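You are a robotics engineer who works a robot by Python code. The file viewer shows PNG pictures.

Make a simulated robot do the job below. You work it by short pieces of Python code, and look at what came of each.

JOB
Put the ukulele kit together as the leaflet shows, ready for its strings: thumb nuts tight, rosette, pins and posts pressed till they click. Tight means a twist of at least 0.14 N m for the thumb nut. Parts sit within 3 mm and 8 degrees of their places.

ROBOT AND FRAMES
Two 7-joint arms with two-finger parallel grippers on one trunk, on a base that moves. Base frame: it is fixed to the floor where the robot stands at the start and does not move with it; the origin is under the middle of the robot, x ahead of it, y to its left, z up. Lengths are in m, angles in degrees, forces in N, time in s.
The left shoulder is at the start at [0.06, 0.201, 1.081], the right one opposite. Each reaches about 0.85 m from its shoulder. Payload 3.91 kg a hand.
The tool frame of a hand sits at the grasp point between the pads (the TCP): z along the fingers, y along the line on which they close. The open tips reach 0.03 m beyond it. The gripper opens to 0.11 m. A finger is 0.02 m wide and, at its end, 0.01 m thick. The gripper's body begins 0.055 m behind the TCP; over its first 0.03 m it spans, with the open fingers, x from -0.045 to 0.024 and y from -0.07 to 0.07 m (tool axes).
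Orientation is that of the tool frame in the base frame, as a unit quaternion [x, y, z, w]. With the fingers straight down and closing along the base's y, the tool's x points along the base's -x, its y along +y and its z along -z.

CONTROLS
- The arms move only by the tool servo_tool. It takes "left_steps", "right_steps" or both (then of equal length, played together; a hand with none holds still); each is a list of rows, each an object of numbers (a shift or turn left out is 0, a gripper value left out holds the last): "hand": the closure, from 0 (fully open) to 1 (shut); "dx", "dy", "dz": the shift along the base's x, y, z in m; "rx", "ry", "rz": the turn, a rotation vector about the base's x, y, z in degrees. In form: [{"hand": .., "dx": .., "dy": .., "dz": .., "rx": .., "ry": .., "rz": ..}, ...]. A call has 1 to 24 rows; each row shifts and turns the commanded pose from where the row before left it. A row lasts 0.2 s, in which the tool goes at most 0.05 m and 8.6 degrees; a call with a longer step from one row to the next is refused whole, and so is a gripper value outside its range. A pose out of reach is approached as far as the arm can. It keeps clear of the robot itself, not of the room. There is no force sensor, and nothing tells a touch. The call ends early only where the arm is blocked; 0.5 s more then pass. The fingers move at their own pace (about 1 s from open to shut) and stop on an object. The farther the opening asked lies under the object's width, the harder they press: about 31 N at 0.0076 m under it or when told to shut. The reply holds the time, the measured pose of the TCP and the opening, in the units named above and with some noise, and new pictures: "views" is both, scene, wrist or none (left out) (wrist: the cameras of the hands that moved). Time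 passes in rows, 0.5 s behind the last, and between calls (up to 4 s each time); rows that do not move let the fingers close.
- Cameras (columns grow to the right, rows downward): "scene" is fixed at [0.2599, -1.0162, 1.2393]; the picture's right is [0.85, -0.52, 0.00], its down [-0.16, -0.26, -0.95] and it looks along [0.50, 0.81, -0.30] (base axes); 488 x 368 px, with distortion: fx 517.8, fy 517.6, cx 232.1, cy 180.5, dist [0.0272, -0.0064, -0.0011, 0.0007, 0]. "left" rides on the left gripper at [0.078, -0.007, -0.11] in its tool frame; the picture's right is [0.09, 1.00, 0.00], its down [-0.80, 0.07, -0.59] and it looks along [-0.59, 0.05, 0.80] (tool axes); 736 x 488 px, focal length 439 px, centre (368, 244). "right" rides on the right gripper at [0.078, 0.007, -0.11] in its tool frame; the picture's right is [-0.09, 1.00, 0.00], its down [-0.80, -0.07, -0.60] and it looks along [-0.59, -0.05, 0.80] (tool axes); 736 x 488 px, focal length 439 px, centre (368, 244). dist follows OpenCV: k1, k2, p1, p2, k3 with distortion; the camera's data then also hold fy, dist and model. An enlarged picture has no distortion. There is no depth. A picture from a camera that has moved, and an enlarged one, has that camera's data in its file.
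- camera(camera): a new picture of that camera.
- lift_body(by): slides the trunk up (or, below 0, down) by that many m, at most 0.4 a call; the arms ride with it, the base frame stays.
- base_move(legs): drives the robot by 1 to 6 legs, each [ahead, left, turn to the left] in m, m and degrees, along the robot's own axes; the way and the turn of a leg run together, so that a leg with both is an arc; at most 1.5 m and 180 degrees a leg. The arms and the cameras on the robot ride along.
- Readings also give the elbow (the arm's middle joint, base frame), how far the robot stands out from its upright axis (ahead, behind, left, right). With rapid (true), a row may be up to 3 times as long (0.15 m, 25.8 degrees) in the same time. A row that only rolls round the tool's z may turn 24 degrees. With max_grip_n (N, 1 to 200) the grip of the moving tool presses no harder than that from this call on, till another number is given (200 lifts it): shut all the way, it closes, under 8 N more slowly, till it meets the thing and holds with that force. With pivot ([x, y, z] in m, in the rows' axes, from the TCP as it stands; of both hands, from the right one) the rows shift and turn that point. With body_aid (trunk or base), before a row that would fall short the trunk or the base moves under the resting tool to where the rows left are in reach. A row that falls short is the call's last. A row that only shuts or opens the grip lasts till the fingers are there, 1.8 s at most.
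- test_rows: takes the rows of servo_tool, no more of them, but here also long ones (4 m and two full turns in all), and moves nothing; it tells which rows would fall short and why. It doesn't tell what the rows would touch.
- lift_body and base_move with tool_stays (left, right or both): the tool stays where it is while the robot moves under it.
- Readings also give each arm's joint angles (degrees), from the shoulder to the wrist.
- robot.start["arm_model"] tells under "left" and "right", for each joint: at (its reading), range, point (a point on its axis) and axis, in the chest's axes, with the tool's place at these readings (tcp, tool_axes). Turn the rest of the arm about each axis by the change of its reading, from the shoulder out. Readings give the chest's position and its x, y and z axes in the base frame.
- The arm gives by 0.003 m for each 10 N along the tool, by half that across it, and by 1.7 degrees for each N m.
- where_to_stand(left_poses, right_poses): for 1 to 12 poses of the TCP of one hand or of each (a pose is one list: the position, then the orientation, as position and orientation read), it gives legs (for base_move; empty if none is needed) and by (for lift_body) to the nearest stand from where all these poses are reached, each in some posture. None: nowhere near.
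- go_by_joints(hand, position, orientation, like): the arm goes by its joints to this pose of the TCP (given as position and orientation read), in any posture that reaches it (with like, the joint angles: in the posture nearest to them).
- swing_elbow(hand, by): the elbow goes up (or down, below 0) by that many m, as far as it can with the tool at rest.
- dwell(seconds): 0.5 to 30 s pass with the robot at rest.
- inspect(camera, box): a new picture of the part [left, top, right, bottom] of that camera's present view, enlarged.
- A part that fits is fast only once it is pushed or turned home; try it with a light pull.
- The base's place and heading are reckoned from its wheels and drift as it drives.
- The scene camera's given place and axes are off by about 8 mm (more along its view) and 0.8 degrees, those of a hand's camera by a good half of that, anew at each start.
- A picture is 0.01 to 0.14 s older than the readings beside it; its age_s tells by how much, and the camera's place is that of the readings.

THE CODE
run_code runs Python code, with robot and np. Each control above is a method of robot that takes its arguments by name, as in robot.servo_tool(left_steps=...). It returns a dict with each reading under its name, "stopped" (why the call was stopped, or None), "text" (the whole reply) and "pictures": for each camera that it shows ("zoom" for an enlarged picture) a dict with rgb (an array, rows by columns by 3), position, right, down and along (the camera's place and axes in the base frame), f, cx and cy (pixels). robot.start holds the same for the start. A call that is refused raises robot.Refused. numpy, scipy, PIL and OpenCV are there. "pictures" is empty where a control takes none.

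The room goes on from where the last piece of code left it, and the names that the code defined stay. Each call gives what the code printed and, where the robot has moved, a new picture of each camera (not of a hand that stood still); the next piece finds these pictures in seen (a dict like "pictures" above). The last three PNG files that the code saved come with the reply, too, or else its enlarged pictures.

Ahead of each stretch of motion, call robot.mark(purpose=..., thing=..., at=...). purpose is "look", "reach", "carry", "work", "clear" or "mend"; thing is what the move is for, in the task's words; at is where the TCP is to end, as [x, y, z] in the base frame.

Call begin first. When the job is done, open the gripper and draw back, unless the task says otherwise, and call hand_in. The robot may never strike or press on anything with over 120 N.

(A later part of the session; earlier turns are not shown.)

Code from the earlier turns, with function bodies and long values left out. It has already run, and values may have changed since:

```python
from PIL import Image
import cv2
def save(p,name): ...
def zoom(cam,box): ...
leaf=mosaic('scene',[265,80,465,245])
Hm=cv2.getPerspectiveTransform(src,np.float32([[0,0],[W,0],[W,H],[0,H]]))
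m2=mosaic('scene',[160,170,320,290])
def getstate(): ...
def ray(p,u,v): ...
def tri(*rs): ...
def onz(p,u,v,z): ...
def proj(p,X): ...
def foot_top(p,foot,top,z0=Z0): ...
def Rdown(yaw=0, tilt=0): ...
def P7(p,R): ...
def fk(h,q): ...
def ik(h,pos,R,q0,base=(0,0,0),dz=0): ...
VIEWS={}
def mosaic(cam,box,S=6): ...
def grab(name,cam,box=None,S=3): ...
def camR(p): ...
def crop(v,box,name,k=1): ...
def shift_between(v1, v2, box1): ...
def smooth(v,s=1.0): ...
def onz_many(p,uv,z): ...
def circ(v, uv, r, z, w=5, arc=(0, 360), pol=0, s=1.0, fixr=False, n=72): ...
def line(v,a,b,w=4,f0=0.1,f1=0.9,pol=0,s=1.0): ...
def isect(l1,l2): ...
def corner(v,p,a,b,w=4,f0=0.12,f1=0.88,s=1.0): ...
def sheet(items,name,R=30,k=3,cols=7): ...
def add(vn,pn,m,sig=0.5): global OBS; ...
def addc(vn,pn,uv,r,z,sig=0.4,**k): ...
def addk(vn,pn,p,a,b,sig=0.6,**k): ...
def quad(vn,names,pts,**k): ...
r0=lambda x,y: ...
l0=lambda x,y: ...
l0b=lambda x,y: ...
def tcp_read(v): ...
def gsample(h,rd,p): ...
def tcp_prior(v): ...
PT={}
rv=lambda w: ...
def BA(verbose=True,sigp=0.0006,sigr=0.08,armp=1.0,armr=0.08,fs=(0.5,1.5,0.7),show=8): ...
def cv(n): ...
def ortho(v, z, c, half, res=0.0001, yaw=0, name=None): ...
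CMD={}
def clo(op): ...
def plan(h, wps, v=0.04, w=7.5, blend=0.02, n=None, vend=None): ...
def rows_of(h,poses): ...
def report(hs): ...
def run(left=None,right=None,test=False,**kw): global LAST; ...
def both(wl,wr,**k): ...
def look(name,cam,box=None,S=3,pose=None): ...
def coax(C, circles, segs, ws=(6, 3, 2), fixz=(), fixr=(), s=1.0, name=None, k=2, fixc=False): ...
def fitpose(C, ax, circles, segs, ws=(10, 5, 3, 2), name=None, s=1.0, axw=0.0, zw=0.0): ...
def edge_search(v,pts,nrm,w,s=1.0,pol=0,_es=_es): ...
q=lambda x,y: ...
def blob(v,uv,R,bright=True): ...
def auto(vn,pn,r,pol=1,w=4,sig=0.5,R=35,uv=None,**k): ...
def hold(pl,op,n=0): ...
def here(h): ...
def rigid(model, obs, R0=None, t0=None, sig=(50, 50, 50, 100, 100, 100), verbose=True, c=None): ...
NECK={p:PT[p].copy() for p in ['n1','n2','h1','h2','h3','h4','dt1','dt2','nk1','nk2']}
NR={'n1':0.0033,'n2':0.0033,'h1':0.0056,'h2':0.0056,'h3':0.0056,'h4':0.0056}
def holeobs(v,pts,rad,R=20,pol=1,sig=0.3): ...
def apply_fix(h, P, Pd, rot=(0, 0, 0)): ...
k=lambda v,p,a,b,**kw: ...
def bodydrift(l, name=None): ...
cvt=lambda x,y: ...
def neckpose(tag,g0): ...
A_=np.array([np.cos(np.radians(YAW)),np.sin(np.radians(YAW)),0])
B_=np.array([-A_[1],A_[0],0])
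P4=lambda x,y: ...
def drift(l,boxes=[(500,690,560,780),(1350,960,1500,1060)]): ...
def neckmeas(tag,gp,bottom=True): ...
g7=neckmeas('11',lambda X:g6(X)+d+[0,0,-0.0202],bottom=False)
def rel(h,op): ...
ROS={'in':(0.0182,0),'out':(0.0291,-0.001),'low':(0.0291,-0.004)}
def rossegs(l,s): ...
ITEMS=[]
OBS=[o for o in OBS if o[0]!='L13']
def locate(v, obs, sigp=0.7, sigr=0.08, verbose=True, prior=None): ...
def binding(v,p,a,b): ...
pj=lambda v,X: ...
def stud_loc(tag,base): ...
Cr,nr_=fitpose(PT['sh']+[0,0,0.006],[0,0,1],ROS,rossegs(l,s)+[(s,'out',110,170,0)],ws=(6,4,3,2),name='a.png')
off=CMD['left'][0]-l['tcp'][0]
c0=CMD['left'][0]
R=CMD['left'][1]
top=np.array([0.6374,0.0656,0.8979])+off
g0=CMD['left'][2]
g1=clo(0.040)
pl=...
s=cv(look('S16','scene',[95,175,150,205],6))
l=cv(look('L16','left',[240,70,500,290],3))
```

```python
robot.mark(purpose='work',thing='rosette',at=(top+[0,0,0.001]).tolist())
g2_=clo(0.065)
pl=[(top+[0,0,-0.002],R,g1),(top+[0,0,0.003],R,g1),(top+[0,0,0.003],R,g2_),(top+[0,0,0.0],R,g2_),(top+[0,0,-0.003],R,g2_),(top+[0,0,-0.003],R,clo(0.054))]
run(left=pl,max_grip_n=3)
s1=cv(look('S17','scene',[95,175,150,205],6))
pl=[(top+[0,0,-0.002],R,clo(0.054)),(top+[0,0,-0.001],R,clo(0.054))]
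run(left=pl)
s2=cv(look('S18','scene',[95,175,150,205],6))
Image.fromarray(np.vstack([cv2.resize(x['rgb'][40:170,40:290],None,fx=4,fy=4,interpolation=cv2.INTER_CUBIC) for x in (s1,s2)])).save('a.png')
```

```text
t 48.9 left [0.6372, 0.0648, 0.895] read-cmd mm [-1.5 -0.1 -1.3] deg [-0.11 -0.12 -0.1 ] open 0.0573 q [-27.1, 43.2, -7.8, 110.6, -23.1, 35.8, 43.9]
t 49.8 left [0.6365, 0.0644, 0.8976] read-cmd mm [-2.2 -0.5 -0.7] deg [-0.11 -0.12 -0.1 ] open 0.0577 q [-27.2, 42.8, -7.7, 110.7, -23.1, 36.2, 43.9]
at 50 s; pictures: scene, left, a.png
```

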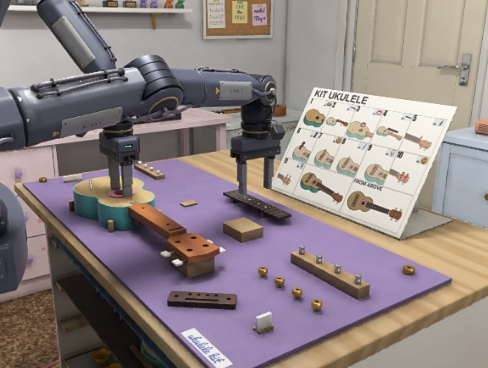

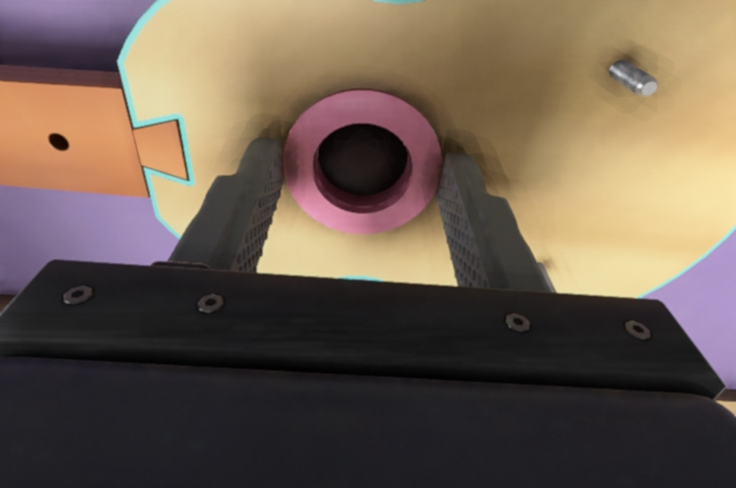

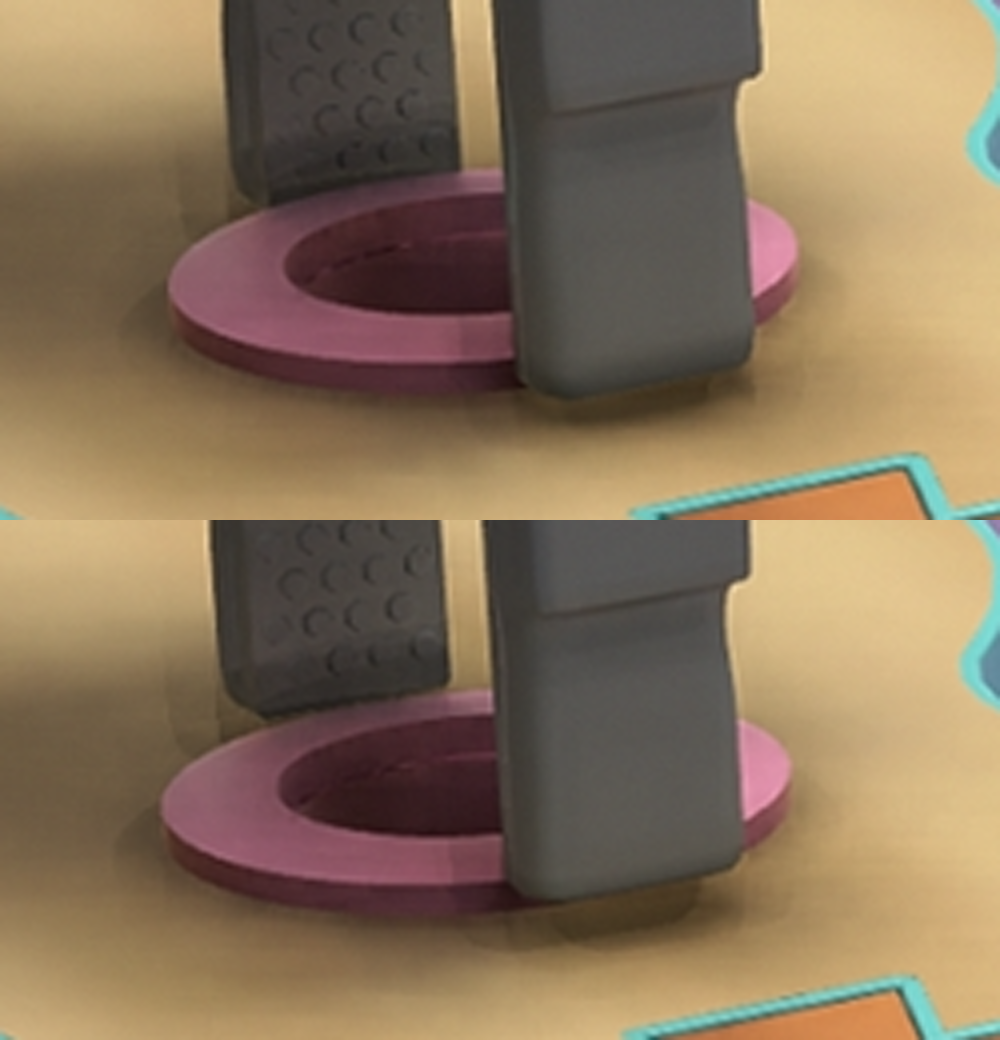

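```python
c0=CMD['left'][0];R=CMD['left'][1]
robot.mark(purpose='clear',thing='rosette',at=[0.645,0.085,0.97])
pl=rel('left',0.066);old=CMD['left'];CMD['left']=list(pl[-1]);pl+=plan('left',[(c0+[0,0,0.02],None,None),([0.645,0.085,0.97],None,None)],v=0.03);CMD['left']=old
run(left=pl,max_grip_n=200)
v=look('L19','left',[0,0,560,240],3);save(v,'a.png')
v=look('S19','scene',[85,170,230,285],6);save(v,'b.png')
```

```text
t 51.5 left [0.6439, 0.0859, 0.9691] read-cmd mm [-1.1  0.9 -0.9] deg [-0.11 -0.12 -0.1 ] open 0.0664 q [-26.2, 32.3, -6.1, 108.4, -20.7, 48.4, 38.8]
at 52 s; pictures: scene, left, a.png, b.png
```

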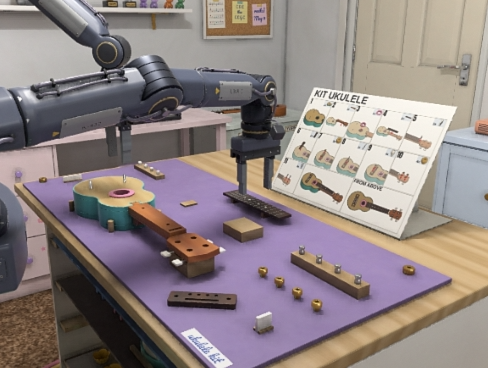

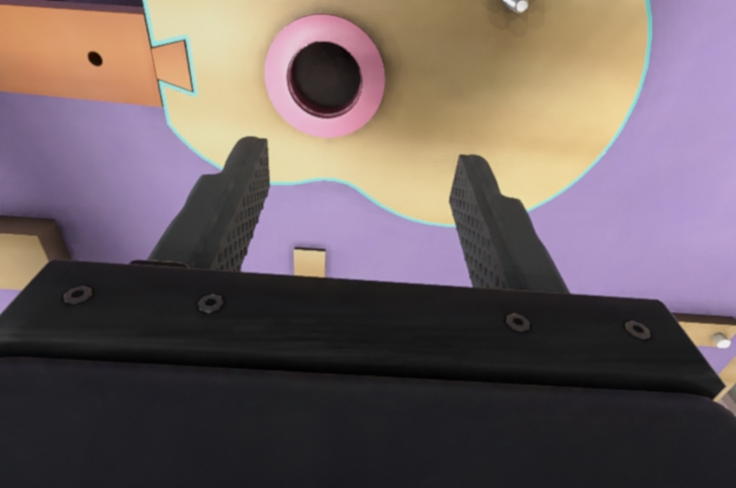

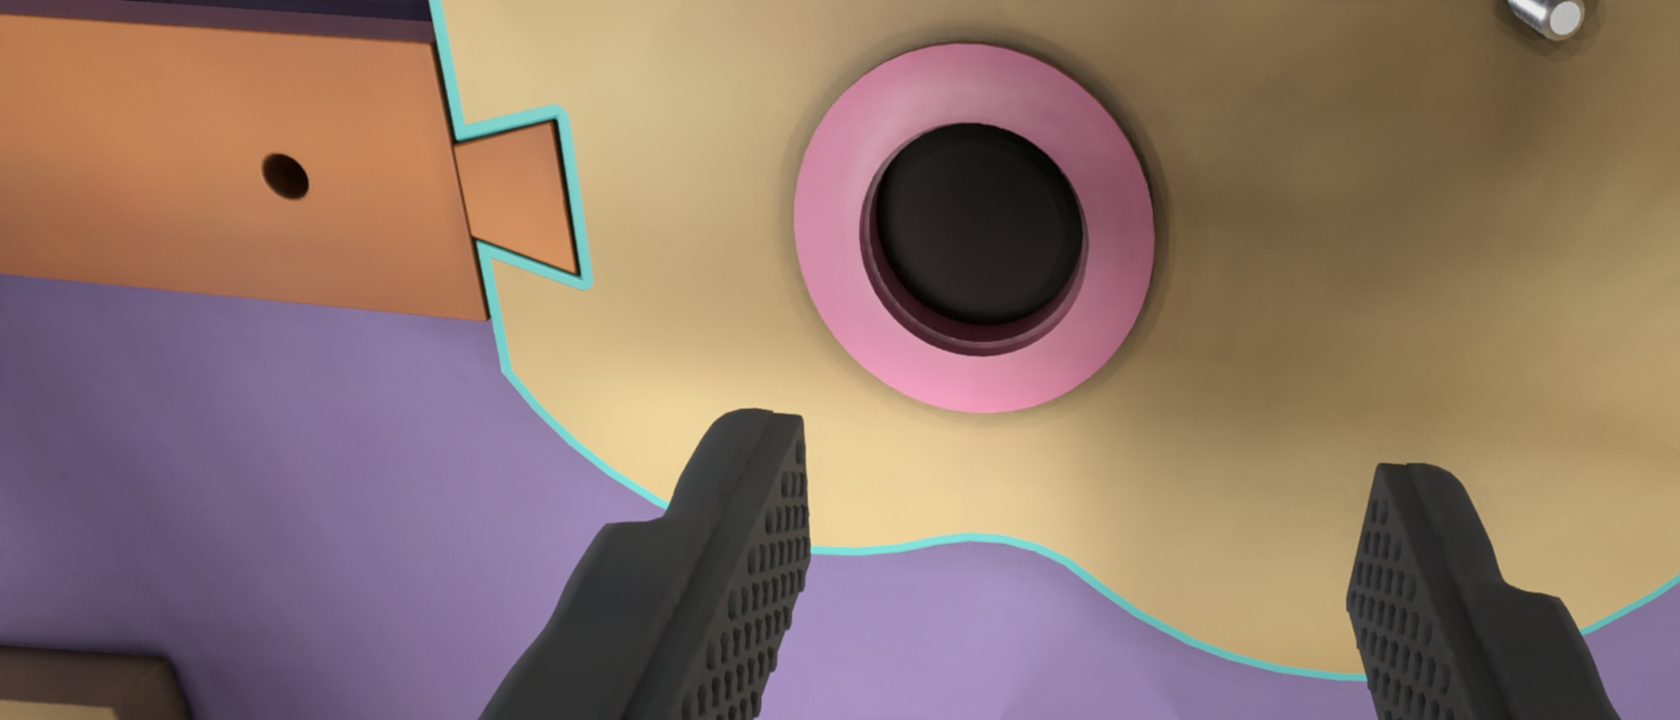

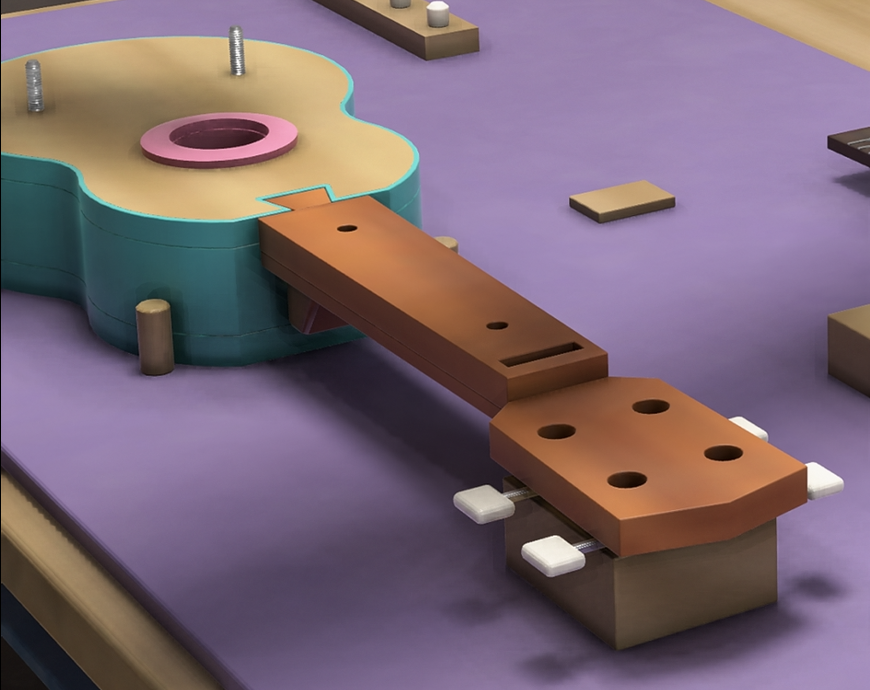

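```python
Hs=np.array([[2,0,-2*1420],[0,2,-2*1280],[0,0,1]])@Hm
top_=cv2.warpPerspective(leaf['rgb'],Hs,(1840,660),flags=cv2.INTER_CUBIC);Image.fromarray(top_).save('a.png')
m2c=cv('m2');zf=PT['d1'][2]
fy=np.degrees(np.arctan2(-(PT['d1']-PT['d4'])[0],(PT['d1']-PT['d4'])[1]));Af=np.array([np.cos(np.radians(fy)),np.sin(np.radians(fy)),0]);Bf=np.array([-Af[1],Af[0],0])
ab=lambda X,O,A=A_,B=B_:(np.array([(X-O)@A,(X-O)@B,(X-O)[2]])*1000).round(2)
for o in OBS:
    if o[0]=='m2' and o[1] in('f1','f2','f3','f4'): print(o[1],ab(onz(m2c,*o[2],zf-0.0002),PT['d4'],Af,Bf))
for p in ['f1','f2','d1','d2','d3']: print(p,ab(PT[p],PT['d4'],Af,Bf))
r=cv('R12');e1=line(r,(240,20),(418,1220));e2=line(r,(692,20),(753,1200));print([[ab(onz(r,*q_,zf-0.0003),PT['d4'],Af,Bf) for q_ in e[:2]] for e in (e1,e2)])
for y,x in [(144,478),(311,495),(450,510),(571,522),(676,532),(768,541),(849,550),(921,557),(986,563),(1044,569),(1096,575),(1143,580),(1185,584)]: print(ab(onz(r,x,y,zf+0.0007),PT['d4'],Af,Bf)[1],end=' ')
print()
for p in ['n1','h1','h2','h3','h4','nk1','nk2','dt1']: print(p,ab(NECK[p],NECK['n2']))
print('body',[(p,ab(PT[p],g7(NECK['n2']))) for p in ['sh','st1','st2']])
crop(m2,[600,200,820,330],'b.png',5)
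print('tcp',VIEWS['R12']['tcp'][0],VIEWS['R12']['tcp'][1],CMD['right'][0])
```

```text
f1 [-23.14 142.74  -0.23]
f2 [ 22.33 142.35  -0.23]
f3 [ 18.08 -70.06  -0.23]
f4 [-18.51 -70.05  -0.23]
f1 [-23.02 142.89  -0.28]
f2 [ 22.26 142.44  -0.34]
d1 [ 0.   82.46 -0.03]
d2 [-0.   62.18 -0.02]
d3 [-0.   27.04 -0.02]
[[array([ 19.29, -18.95,  -0.33]), array([ 22.42, 125.53,  -0.33])], [array([-19.44, -15.62,  -0.33]), array([-22.58, 125.74,  -0.33])]]
-7.51 7.1 20.54 33.32 45.35 56.68 67.36 77.44 87.06 96.11 104.62 112.65 120.11 
n1 [ -0.09 109.97  -0.02]
h1 [-16.56 -68.    -8.03]
h2 [ 16.43 -68.04  -8.04]
h3 [ -16.55 -109.96   -8.04]
h4 [  16.46 -110.     -8.04]
nk1 [-21.71 137.52   0.05]
nk2 [ 20.86 136.94   0.04]
dt1 [-12.06 153.69  -0.05]
body [('sh', array([ -0.75, 219.79,   0.49])), ('st1', array([-42.38, 299.63,  19.77])), ('st2', array([ 41.51, 299.67,  19.71]))]
tcp [ 0.9188 -0.056   0.887 ] [[ 0.0491 -0.9988  0.0015]
 [-0.9988 -0.0491  0.0009]
 [-0.0008 -0.0015 -1.    ]] [ 0.9188 -0.0555  0.89  ]
at 52 s; pictures: a.png, b.png
```

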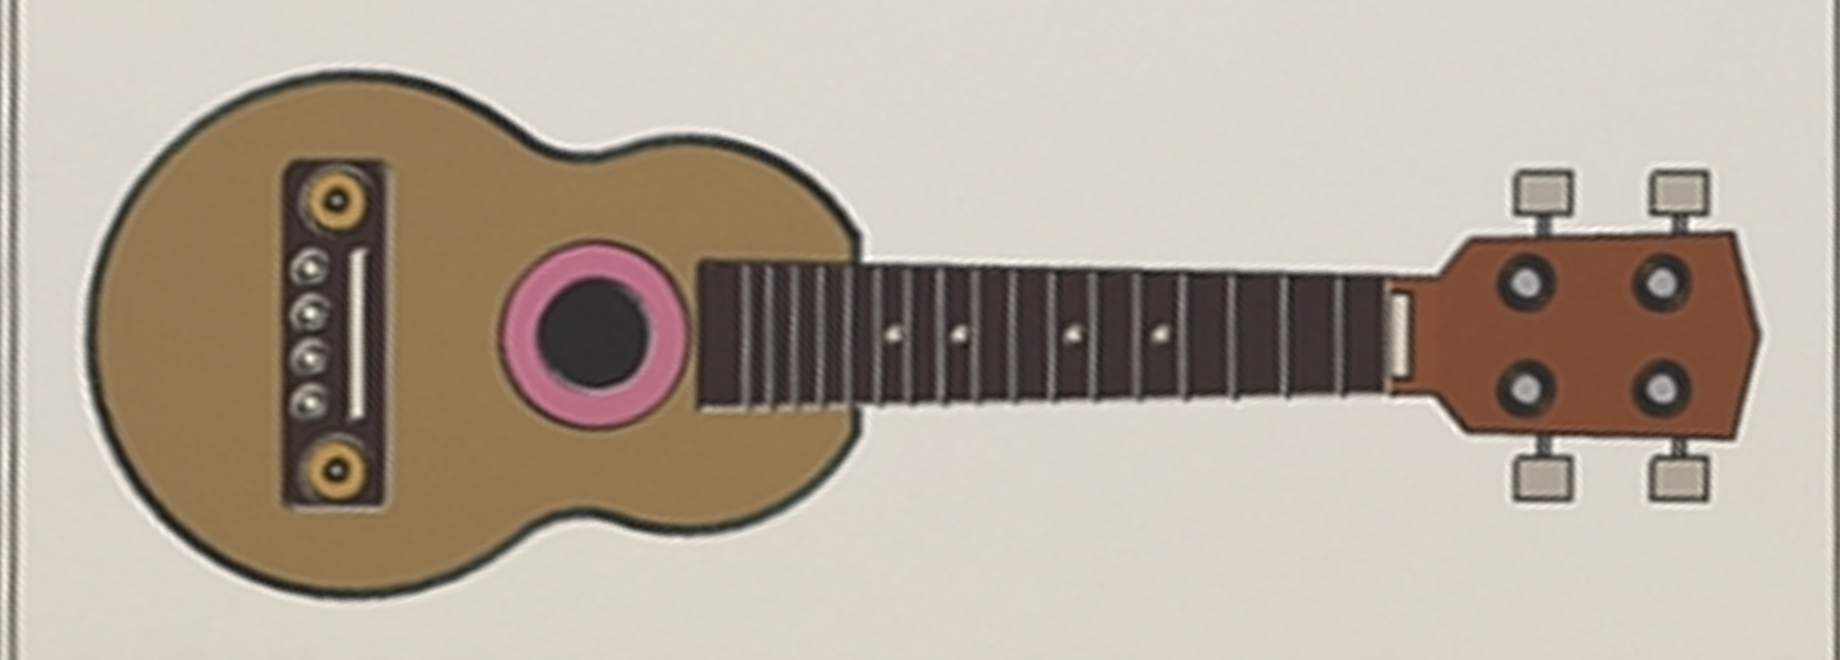

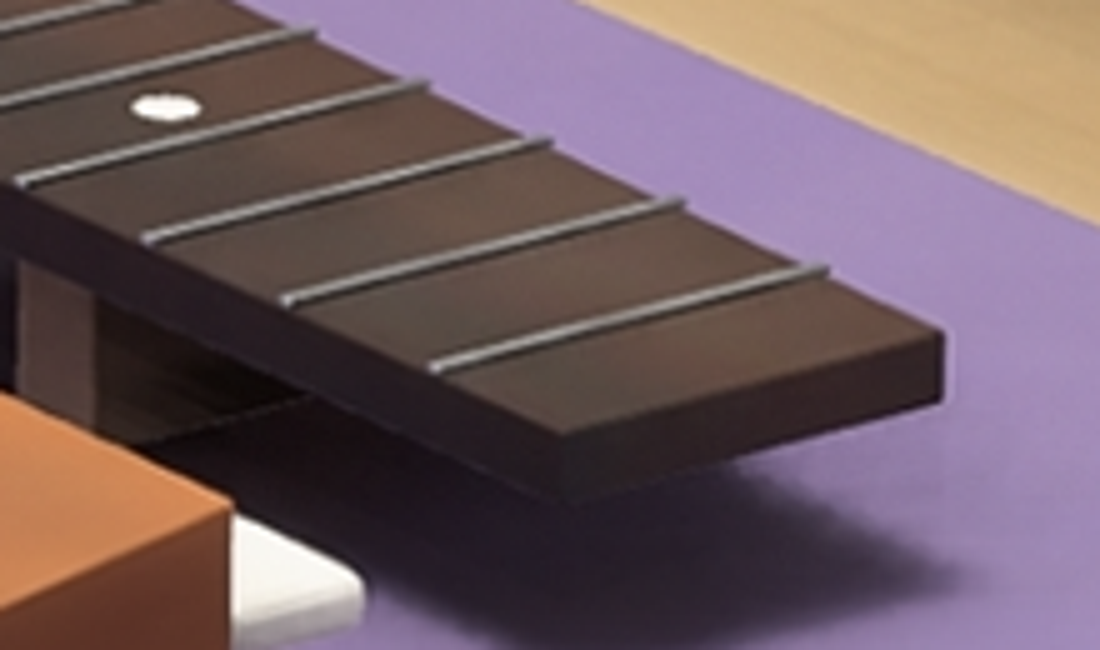

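```python
FG=PT['d4']+0.040*Bf;print(FG,fy)
tg=CMD['right'][0]+np.array([FG[0],FG[1],0.8517])-VIEWS['R12']['tcp'][0]
robot.mark(purpose='reach',thing='fretboard',at=tg.tolist())
pl=plan('right',[(tg,None,0.052)],v=0.016)
run(right=hold(pl,0.030,1),max_grip_n=22)
v=look('R20','right',[230,0,500,320],4);save(v,'a.png')
v=look('S20','scene',[215,175,300,228],6);crop(v,[0,0,510,318],'b.png',2.5)
```

```text
[ 0.9185 -0.0559  0.8289] 2.8062255876566873
t 53.6 right [0.9193, -0.0552, 0.8538] read-cmd mm [ 0.8  0.1 -0.9] deg [0.07 0.41 0.03] open 0.0411 q [-9.2, 90.9, 22.6, 12.9, -42.6, 83.0, -75.4]
at 54 s; pictures: scene, right, a.png, b.png
```

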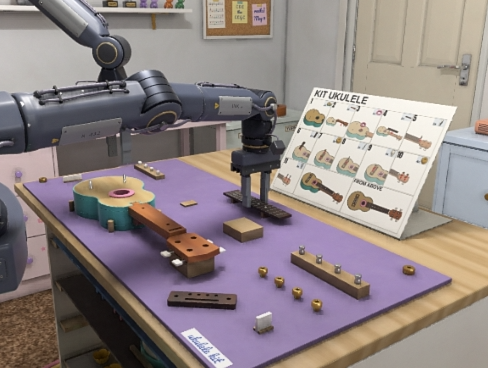

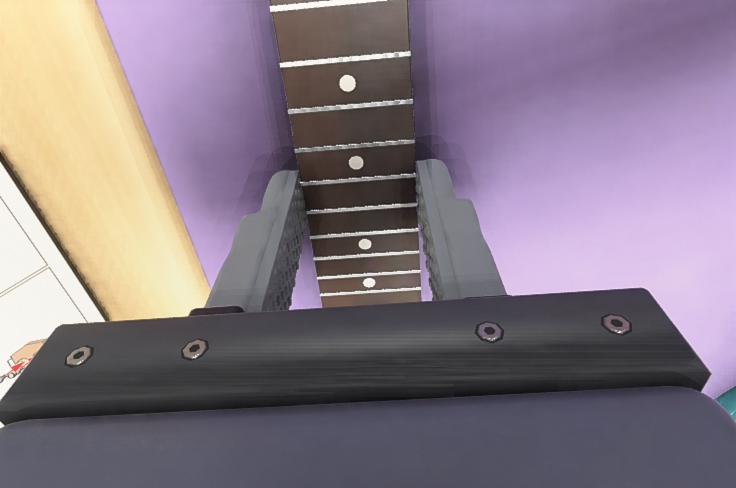

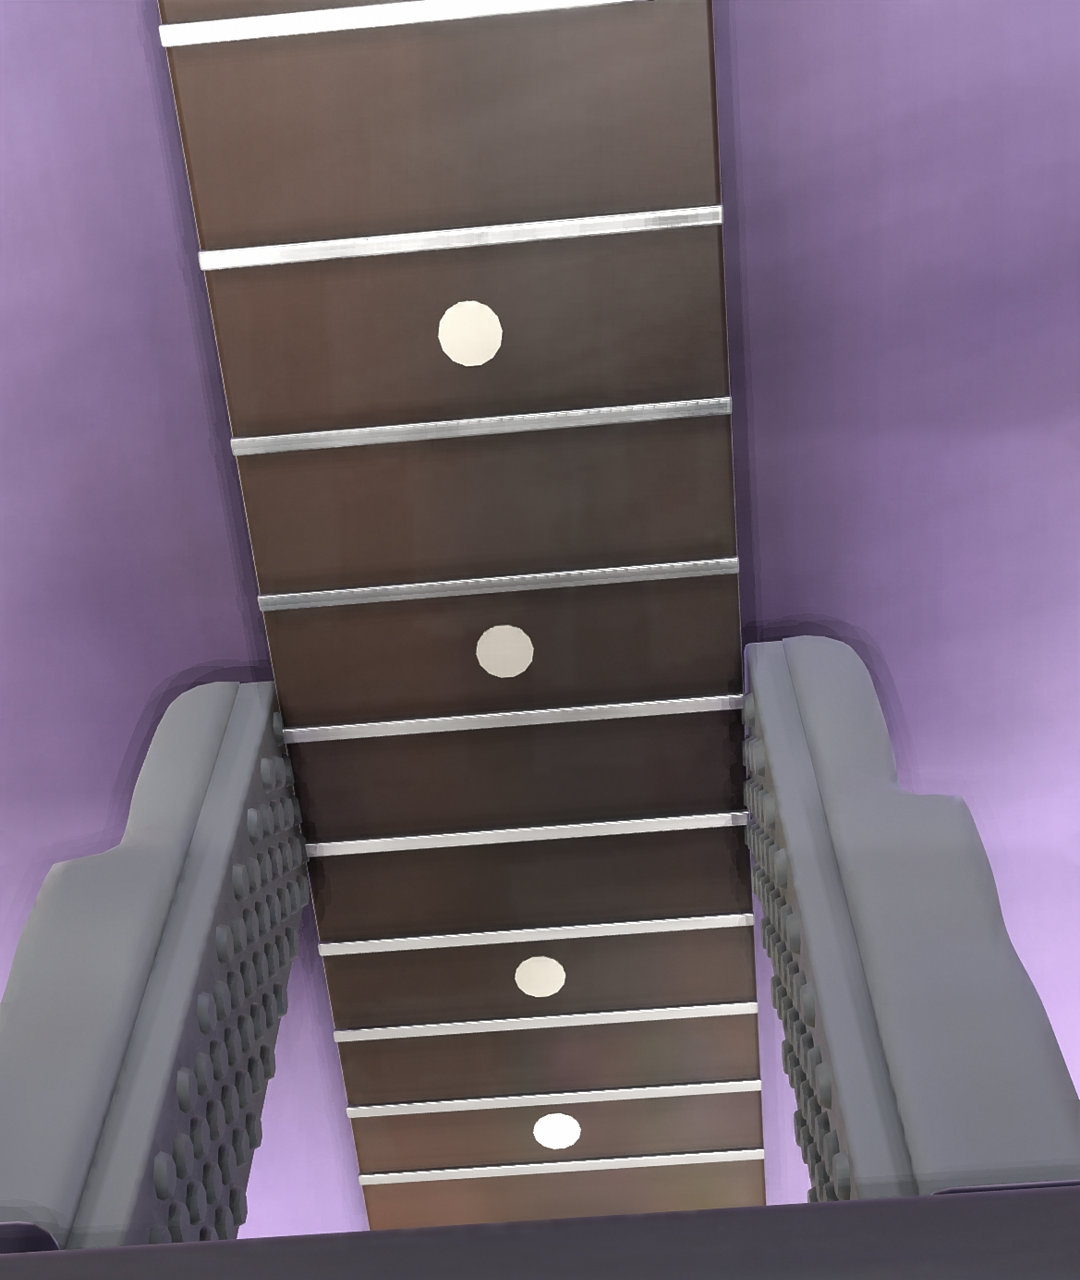

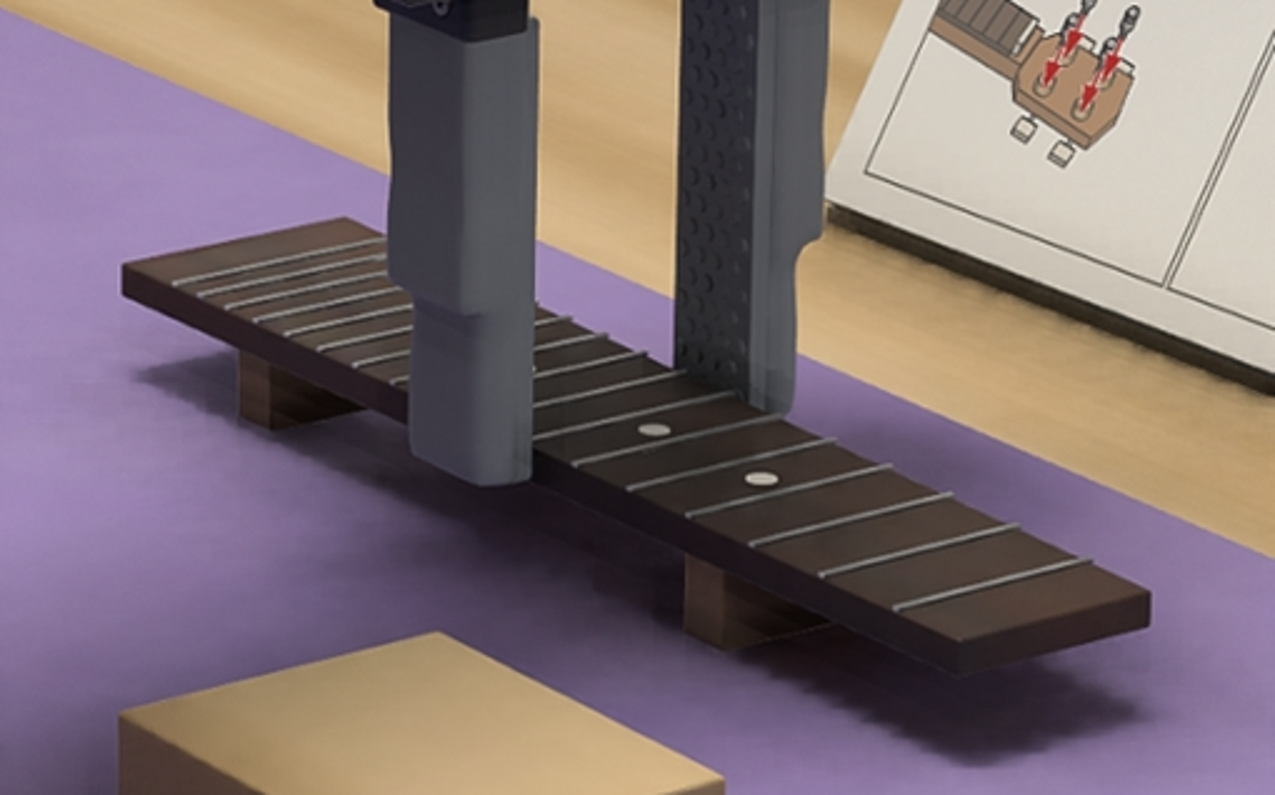

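```python
def sholes(s,g,names,src,rad,pol=1,w=4):
    out=[]
    for n in names:
        X=g(src[n]);m=circ(s,proj(s,X),rad[n],X[2],w=w,pol=pol)
        if m['rms']<0.35 and abs(m['r']-rad[n])<0.0004: out.append((s,n,m['uv'],0.2))
        else: print('skip',n,m['rms'],m['r'])
    return out
s=cv('S12');l=cv('L12')
ob=sholes(s,g7,['n1','n2','h1','h2','h3','h4'],NECK,NR)+[(l,'n1',[o for o in OBS if o[:2]==('L12','N1')][0][2],0.7)]
gN,_=rigid(NECK,ob,t0=g7(NECK['n2'])-NECK['n2'],sig=(50,50,50,1,1,100))
UKE={n.upper():gN(NECK[n]) for n in ['n1','n2','h1','h2','h3','h4']};UKE.update({p:PT[p].copy() for p in ['st1','st2','sh','bd1','bd2']})
UR={n.upper():r for n,r in NR.items()};print(UKE)
GU=lambda X:np.asarray(X)
def ukepose(s,names=('N1','N2','H1','H2','H3','H4'),extra=[]):
    global GU
    ob=sholes(s,GU,names,UKE,UR)+extra
    GU,R=rigid(UKE,ob,sig=(3,3,0.02,0.1,0.1,20),c=UKE['N1']);return GU
ukepose(cv('S19'))
FB={p:PT[p].copy() for p in ['d1','d2','d3','d4']}
for nm,a_,b_ in [('e1',-18.3,-70.05),('e2',18.3,-70.05),('f1',-22.8,142.6),('f2',22.8,142.6)]: FB[nm]=PT['d4']+a_*1e-3*Af+b_*1e-3*Bf-[0,0,0.0003]
FB['w2']=PT['d4']-0.045*Bf-[0,0,0.0062];FB['w1']=PT['d4']+0.065*Bf-[0,0,0.0062]
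DR={p:0.0025 for p in FB}
s=cv('S20');ob=sholes(s,lambda X:X,['d3','d4'],FB,DR,pol=-1)
q_=lambda x,y:np.array([x,y])/2.5
ob+=[(s,'f1',k(s,q_(122,264),q_(345,216),q_(400,385),w=2),0.6),(s,'e2',k(s,q_(1151,593),q_(960,641),q_(1100,570),w=2),0.6)]
gF,RF=rigid(FB,ob,sig=(3,3,0.05,0.5,0.5,30))
r=cv('R20');rob=[(r,gF(FB[p]),circ(r,blob(r,proj(r,gF(FB[p])),50),0.0025,0.8288,w=4,pol=-1)['uv'],1.0) for p in ['d1','d2','d3','d4']]
r=locate(VIEWS['R20'],rob)
Tp,TR=r['tcp'];print([((TR.T@(onz(r,*o[2],o[1][2])-Tp))*1000).round(2) for o in rob])
```

```text
shift mm [-160.95  -78.25    7.  ] rot deg [-0.04 -0.01  0.1 ] sd [0.04 0.09 0.04 0.38 0.89 0.38] [('n1', [-0.0, -0.0]), ('n2', [0.1, -0.1]), ('h1', [-0.1, -0.0]), ('h2', [-0.1, 0.1]), ('h3', [0.1, 0.1]), ('h4', [0.1, 0.0]), ('n1', [0.0, -0.0])]
{'N1': array([ 0.6431, -0.0443,  0.8632]), 'N2': array([ 0.6488, -0.1541,  0.8633]), 'H1': array([ 0.6358, -0.2229,  0.8553]), 'H2': array([ 0.6688, -0.2212,  0.8553]), 'H3': array([ 0.638 , -0.2648,  0.8554]), 'H4': array([ 0.6709, -0.2631,  0.8554]), 'st1': array([0.5918, 0.1432, 0.883 ]), 'st2': array([0.6756, 0.1474, 0.8829]), 'sh': array([0.6374, 0.0656, 0.8637]), 'bd1': array([ 0.6286, -0.0004,  0.8633]), 'bd2': array([0.653 , 0.0008, 0.8633])}
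shift mm [-0.55  0.02 -0.  ] rot deg [ 0.   -0.    0.18] sd [0.07 0.08 0.02 0.1  0.1  0.38] [('N1', [0.0, 0.0]), ('N2', [0.1, -0.1]), ('H1', [-0.1, -0.0]), ('H2', [-0.1, 0.1]), ('H3', [0.0, 0.0]), ('H4', [0.1, -0.0])]
shift mm [ 0.47 -0.25 -0.  ] rot deg [ 0.    0.   -0.02] sd [0.13 0.17 0.05 0.48 0.5  1.96] [('d3', [-0.0, -0.0]), ('d4', [-0.1, 0.0]), ('f1', [0.5, 0.2]), ('e2', [0.7, -0.1])]
tcp [ 0.9192 -0.0561  0.8543] corr [ 0.45 -0.68 -0.04 -0.03 -0.04  0.36] tcp-cmd [ 0.68 -0.76 -0.38] res [[0.1, 0.0], [0.1, 0.0], [-0.0, 0.1], [-0.2, -0.2]]
[array([-42.36,   0.01,  25.51]), array([-22.09,   0.04,  25.47]), array([13.06,  0.1 , 25.41]), array([40.08,  0.15, 25.35])]
at 54 s; pictures: none, as the robot has not moved
```

```python
def axes():
    d=GU(UKE['N1'])-(GU(UKE['H3'])+GU(UKE['H4']))/2;d[2]=0;B=d/np.linalg.norm(d);return np.array([B[1],-B[0],0]),B
def yawof(B): return np.degrees(np.arctan2(-B[0],B[1]))
Au,Bu=axes();print(yawof(Bu))
D4=GU(UKE['N2'])+0.045*Bu+[0,0,0.0061]
dyaw=yawof(Bu)-yawof(gF(FB['d1'])-gF(FB['d4']))
p,R=apply_fix('right',gF(FB['d4']),D4+[0,0,0.013],(0,0,dyaw));p=p+[0.0007,0,0.0008];print(p,dyaw)
c0=CMD['right'][0]
robot.mark(purpose='carry',thing='fretboard',at=(p-[0,0,0.013]).tolist())
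run(right=plan('right',[(c0+[-0.003,0,0.035],None,None),([0.80,p[1],0.93],R,None),(p+[0.012,0,0.018],R,None),(p,R,None)],v=0.032,blend=0.025))
v=look('L21','left',[0,0,400,200],4);save(v,'a.png')
v=look('S21','scene',[105,175,225,275],6);crop(v,[0,0,720,600],'b.png',1.8)
v=look('R21','right',[280,30,440,320],3)
```

```text
3.145345186747958
[ 0.6442 -0.0684  0.909 ] 0.35797472268946917
t 57.0 right [0.6434, -0.0683, 0.906] read-cmd mm [-0.8  0.1 -3. ] deg [ 0.4   0.09 -0.33] open 0.0411 q [-3.0, 44.3, 23.3, 108.9, -48.5, 49.0, -32.9]
at 57 s; pictures: scene, right, a.png, b.png
```

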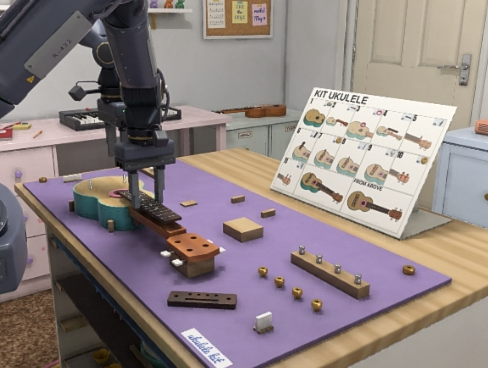

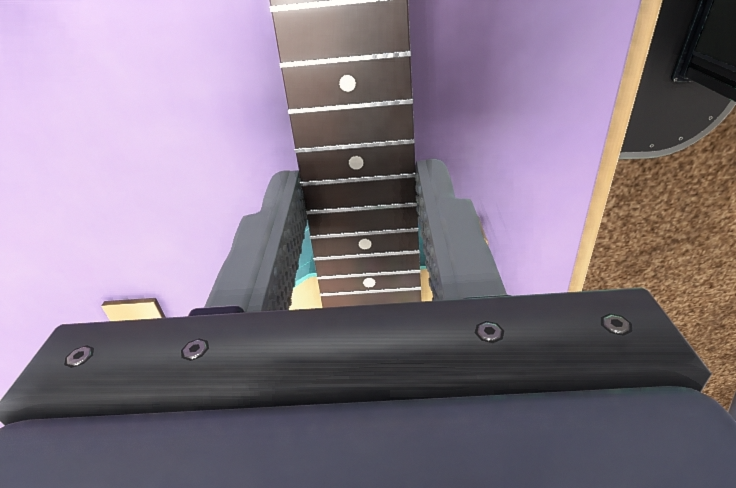

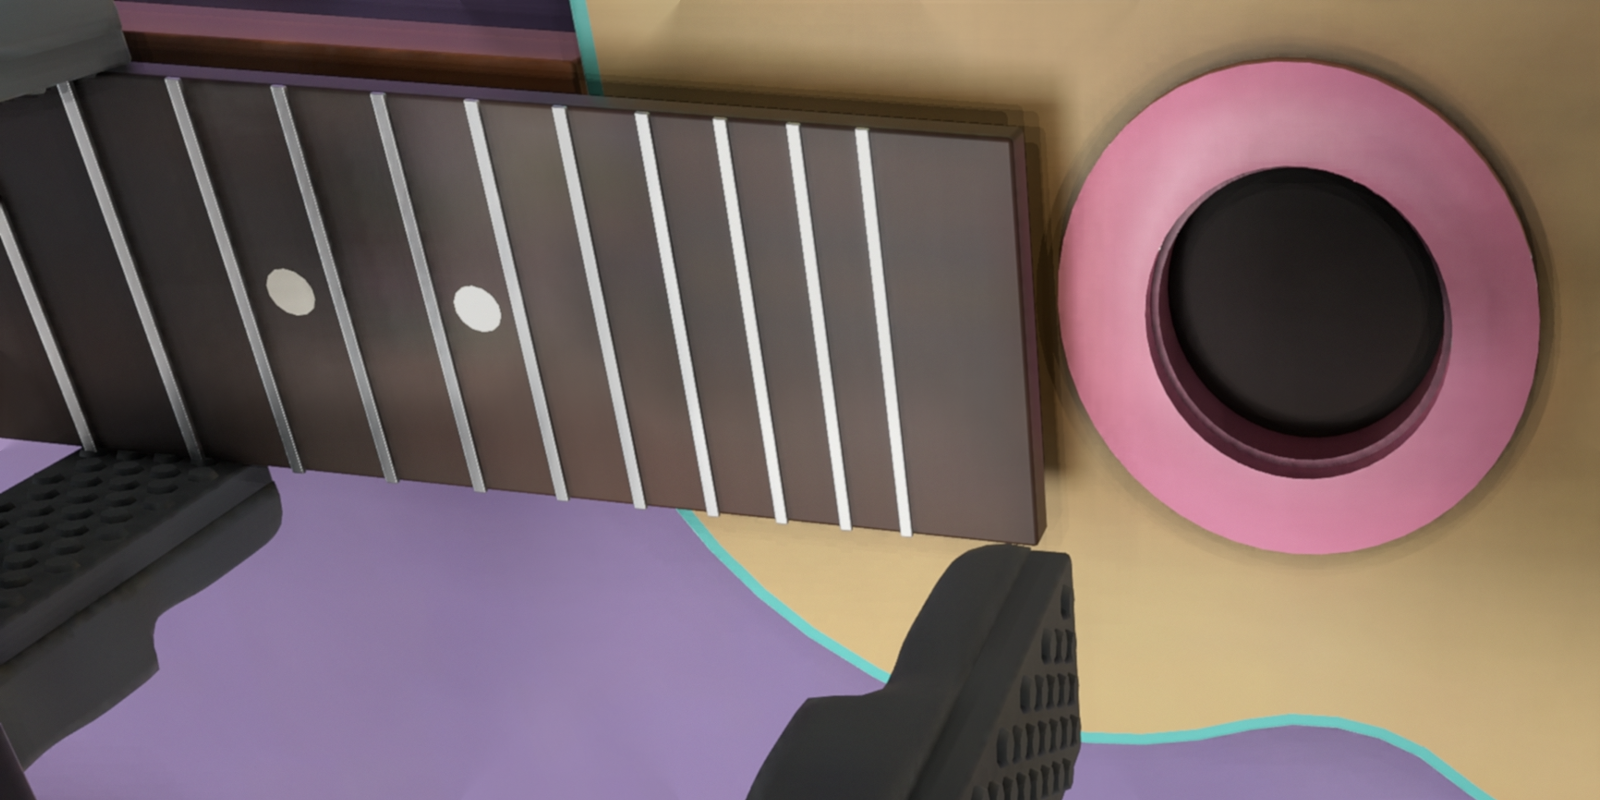

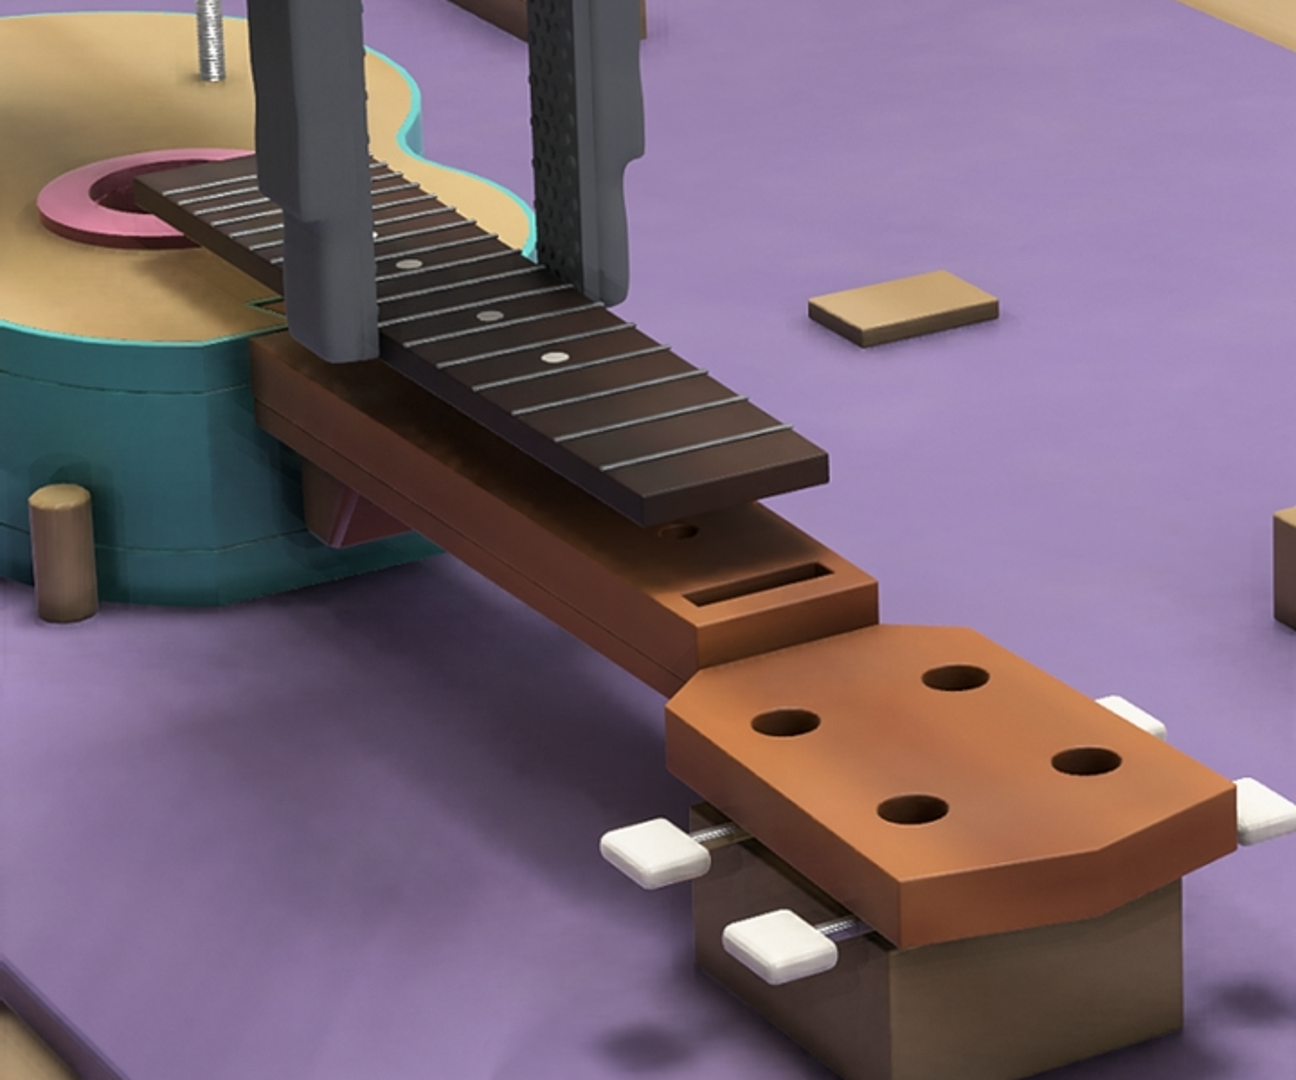

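```python
l=cv('L19')
ob=[(l,GU(UKE['N1']),circ(l,(285,176),0.0034,0.8632,w=4,pol=1)['uv'],0.6),(l,GU(UKE['st1']),circ(l,(1565,17),0.002,0.883,w=3,pol=-1)['uv'],0.8)]
l=locate(VIEWS['L19'],ob);L19T=l['tcp']
def rosmeas(l,C):
    a=circ(l,proj(l,C),0.0182,C[2],w=8,arc=(130,230),pol=1,fixr=True);b=circ(l,proj(l,C-[0,0,0.001]),0.0291,C[2]-0.001,w=8,arc=(-110,110),pol=0,fixr=True);return a,b
C0=GU(UKE['sh'])+[0,0,0.004];a,b=rosmeas(l,C0);print(a['C']-C0,b['C']-C0,a['rms'],b['rms'])
RC_in=a['C'];RC_out=b['C']
def fbmeas(tag,gp,lpose=None):
    l=cv('L'+tag);VIEWS['L'+tag]['tcp']=L19T;l=cv('L'+tag)
    a,b=rosmeas(l,C0);d=(b['C']-RC_out);print('drift',(a['C']-RC_in)*1000,d*1000);l['position']=l['position']-d
    s=cv('S'+tag);ukepose(s,('H1','H2','H3','H4'))
    ob=[]
    for n in ['d2','d3','d4']:
        X=gp(FB[n]);m=circ(s,blob(s,proj(s,X),9),0.0025,X[2],w=2,pol=-1);ob.append((s,n,m['uv'],0.25));ITEMS.append((n,s,m))
    for n in ['d1','d2']:
        X=gp(FB[n]);m=circ(l,blob(l,proj(l,X),38),0.0025,X[2],w=4,pol=-1);ob.append((l,n,m['uv'],0.7));ITEMS.append((n,l,m))
    g,R=rigid(FB,ob,t0=gp(FB['d3'])-FB['d3'],sig=(50,50,50,30,3,50))
    Au,Bu=axes()
    print('dowel1',ab(g(FB['w1']),GU(UKE['N1']),Au,Bu),'dowel2',ab(g(FB['w2']),GU(UKE['N2']),Au,Bu))
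    return g
ITEMS=[]
gF1=fbmeas('21',lambda X:X+D4+[0,0,0.011]-FB['d4'])
sheet(ITEMS,'a.png',R=30,k=3,cols=5);ITEMS=[]
r=cv('R21');Tp,TR=r['tcp'];print(Tp)
for p_ in ['d1','d2','d3','d4']:
    X=gF1(FB[p_]);m=circ(r,blob(r,proj(r,X),40),0.0025,Tp[2]-0.0254,w=4,pol=-1);print((TR.T@(m['C']-Tp)*1000).round(2),((m['C']-X)*1000).round(2))
```

```text
tcp [0.644  0.0859 0.9694] corr [-0.37  0.21 -0.27 -0.16 -0.22  2.31] tcp-cmd [-0.95  0.9  -0.62] res [[0.1, 0.3], [-0.1, -0.5]]
[0.0001 0.     0.    ] [-0.0001 -0.0001 -0.001 ] 0.21648167515074124 0.38245181787882887
drift [0.33   0.1138 0.    ] [0.5355 0.0412 0.    ]
shift mm [-0.45  0.06  0.  ] rot deg [-0.   -0.    0.15] sd [0.28 0.09 0.02 0.1  0.1  1.39] [('H1', [0.0, -0.1]), ('H2', [-0.0, 0.0]), ('H3', [0.0, 0.0]), ('H4', [-0.0, 0.0])]
shift mm [-274.19  -11.21   53.48] rot deg [0.23 0.   0.08] sd [0.04 0.06 0.05 2.   3.   1.52] [('d2', [-0.2, 0.1]), ('d3', [-0.1, 0.0]), ('d4', [0.1, -0.0]), ('d1', [-0.2, 0.2]), ('d2', [0.0, 0.2])]
dowel1 [ 0.55  2.09 13.03] dowel2 [ 0.02  2.06 12.5 ]
[ 0.6439 -0.0678  0.9063]
[-42.44  -0.02  25.67] [-0.33 -0.58 -1.58]
[-22.08   0.02  25.54] [-0.38 -0.67 -1.51]
[13.13  0.09 25.32] [-0.47 -0.75 -1.37]
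[40.15  0.15 25.14] [-0.55 -0.74 -1.28]
at 57 s; pictures: a.png
```

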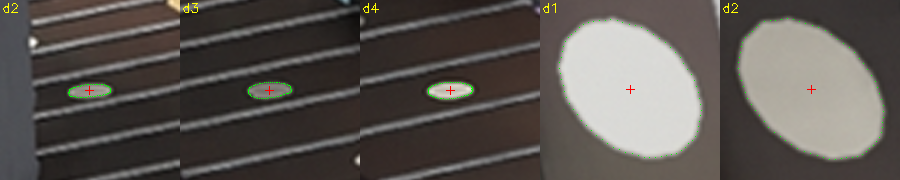

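```python
Au,Bu=axes()
P=(gF1(FB['w1'])+gF1(FB['w2']))/2;Pd=(GU(UKE['N1'])+GU(UKE['N2']))/2
p,R=apply_fix('right',P,Pd+[0,0,0.007],-0.23*Au+np.array([0,0,0.28]));c0=CMD['right'][0];print(p-c0)
run(right=plan('right',[(np.r_[p[:2],c0[2]-0.002],R,None),(p,R,None)],v=0.0025,blend=0))
def fbstep(tag,gp):
    look('L'+tag,'left',[30,0,400,150],4);v=look('S'+tag,'scene',[115,185,215,260],6);crop(v,[0,0,600,450],'b.png',1.8)
    g=fbmeas(tag,gp);return g
gF2=fbstep('22',lambda X:gF1(X)+Pd+[0,0,0.007]-P);ITEMS=[]
```

```text
[-0.0003 -0.002  -0.0059]
t 58.3 right [0.6437, -0.0701, 0.9013] read-cmd mm [-0.2  0.2 -1.8] deg [-0.09  0.    0.04] open 0.0411 q [-3.2, 44.9, 22.6, 109.1, -49.5, 48.6, -32.8]
drift [0.4103 0.1276 0.    ] [0.6071 0.0616 0.    ]
shift mm [-0.48  0.31 -0.  ] rot deg [-0.   -0.    0.18] sd [0.28 0.09 0.02 0.1  0.1  1.39] [('H1', [-0.1, -0.2]), ('H2', [0.0, -0.0]), ('H3', [0.0, 0.1]), ('H4', [0.1, 0.1])]
shift mm [-274.5  -14.    47.9] rot deg [-0.43 -0.    0.61] sd [0.04 0.06 0.05 2.01 3.   1.53] [('d2', [-0.1, 0.0]), ('d3', [-0.0, 0.1]), ('d4', [0.0, -0.1]), ('d1', [-0.2, 0.2]), ('d2', [0.0, 0.2])]
dowel1 [-0.08 -1.    7.24] dowel2 [ 0.37 -1.03  7.97]
at 58 s; pictures: scene, right, b.png
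```

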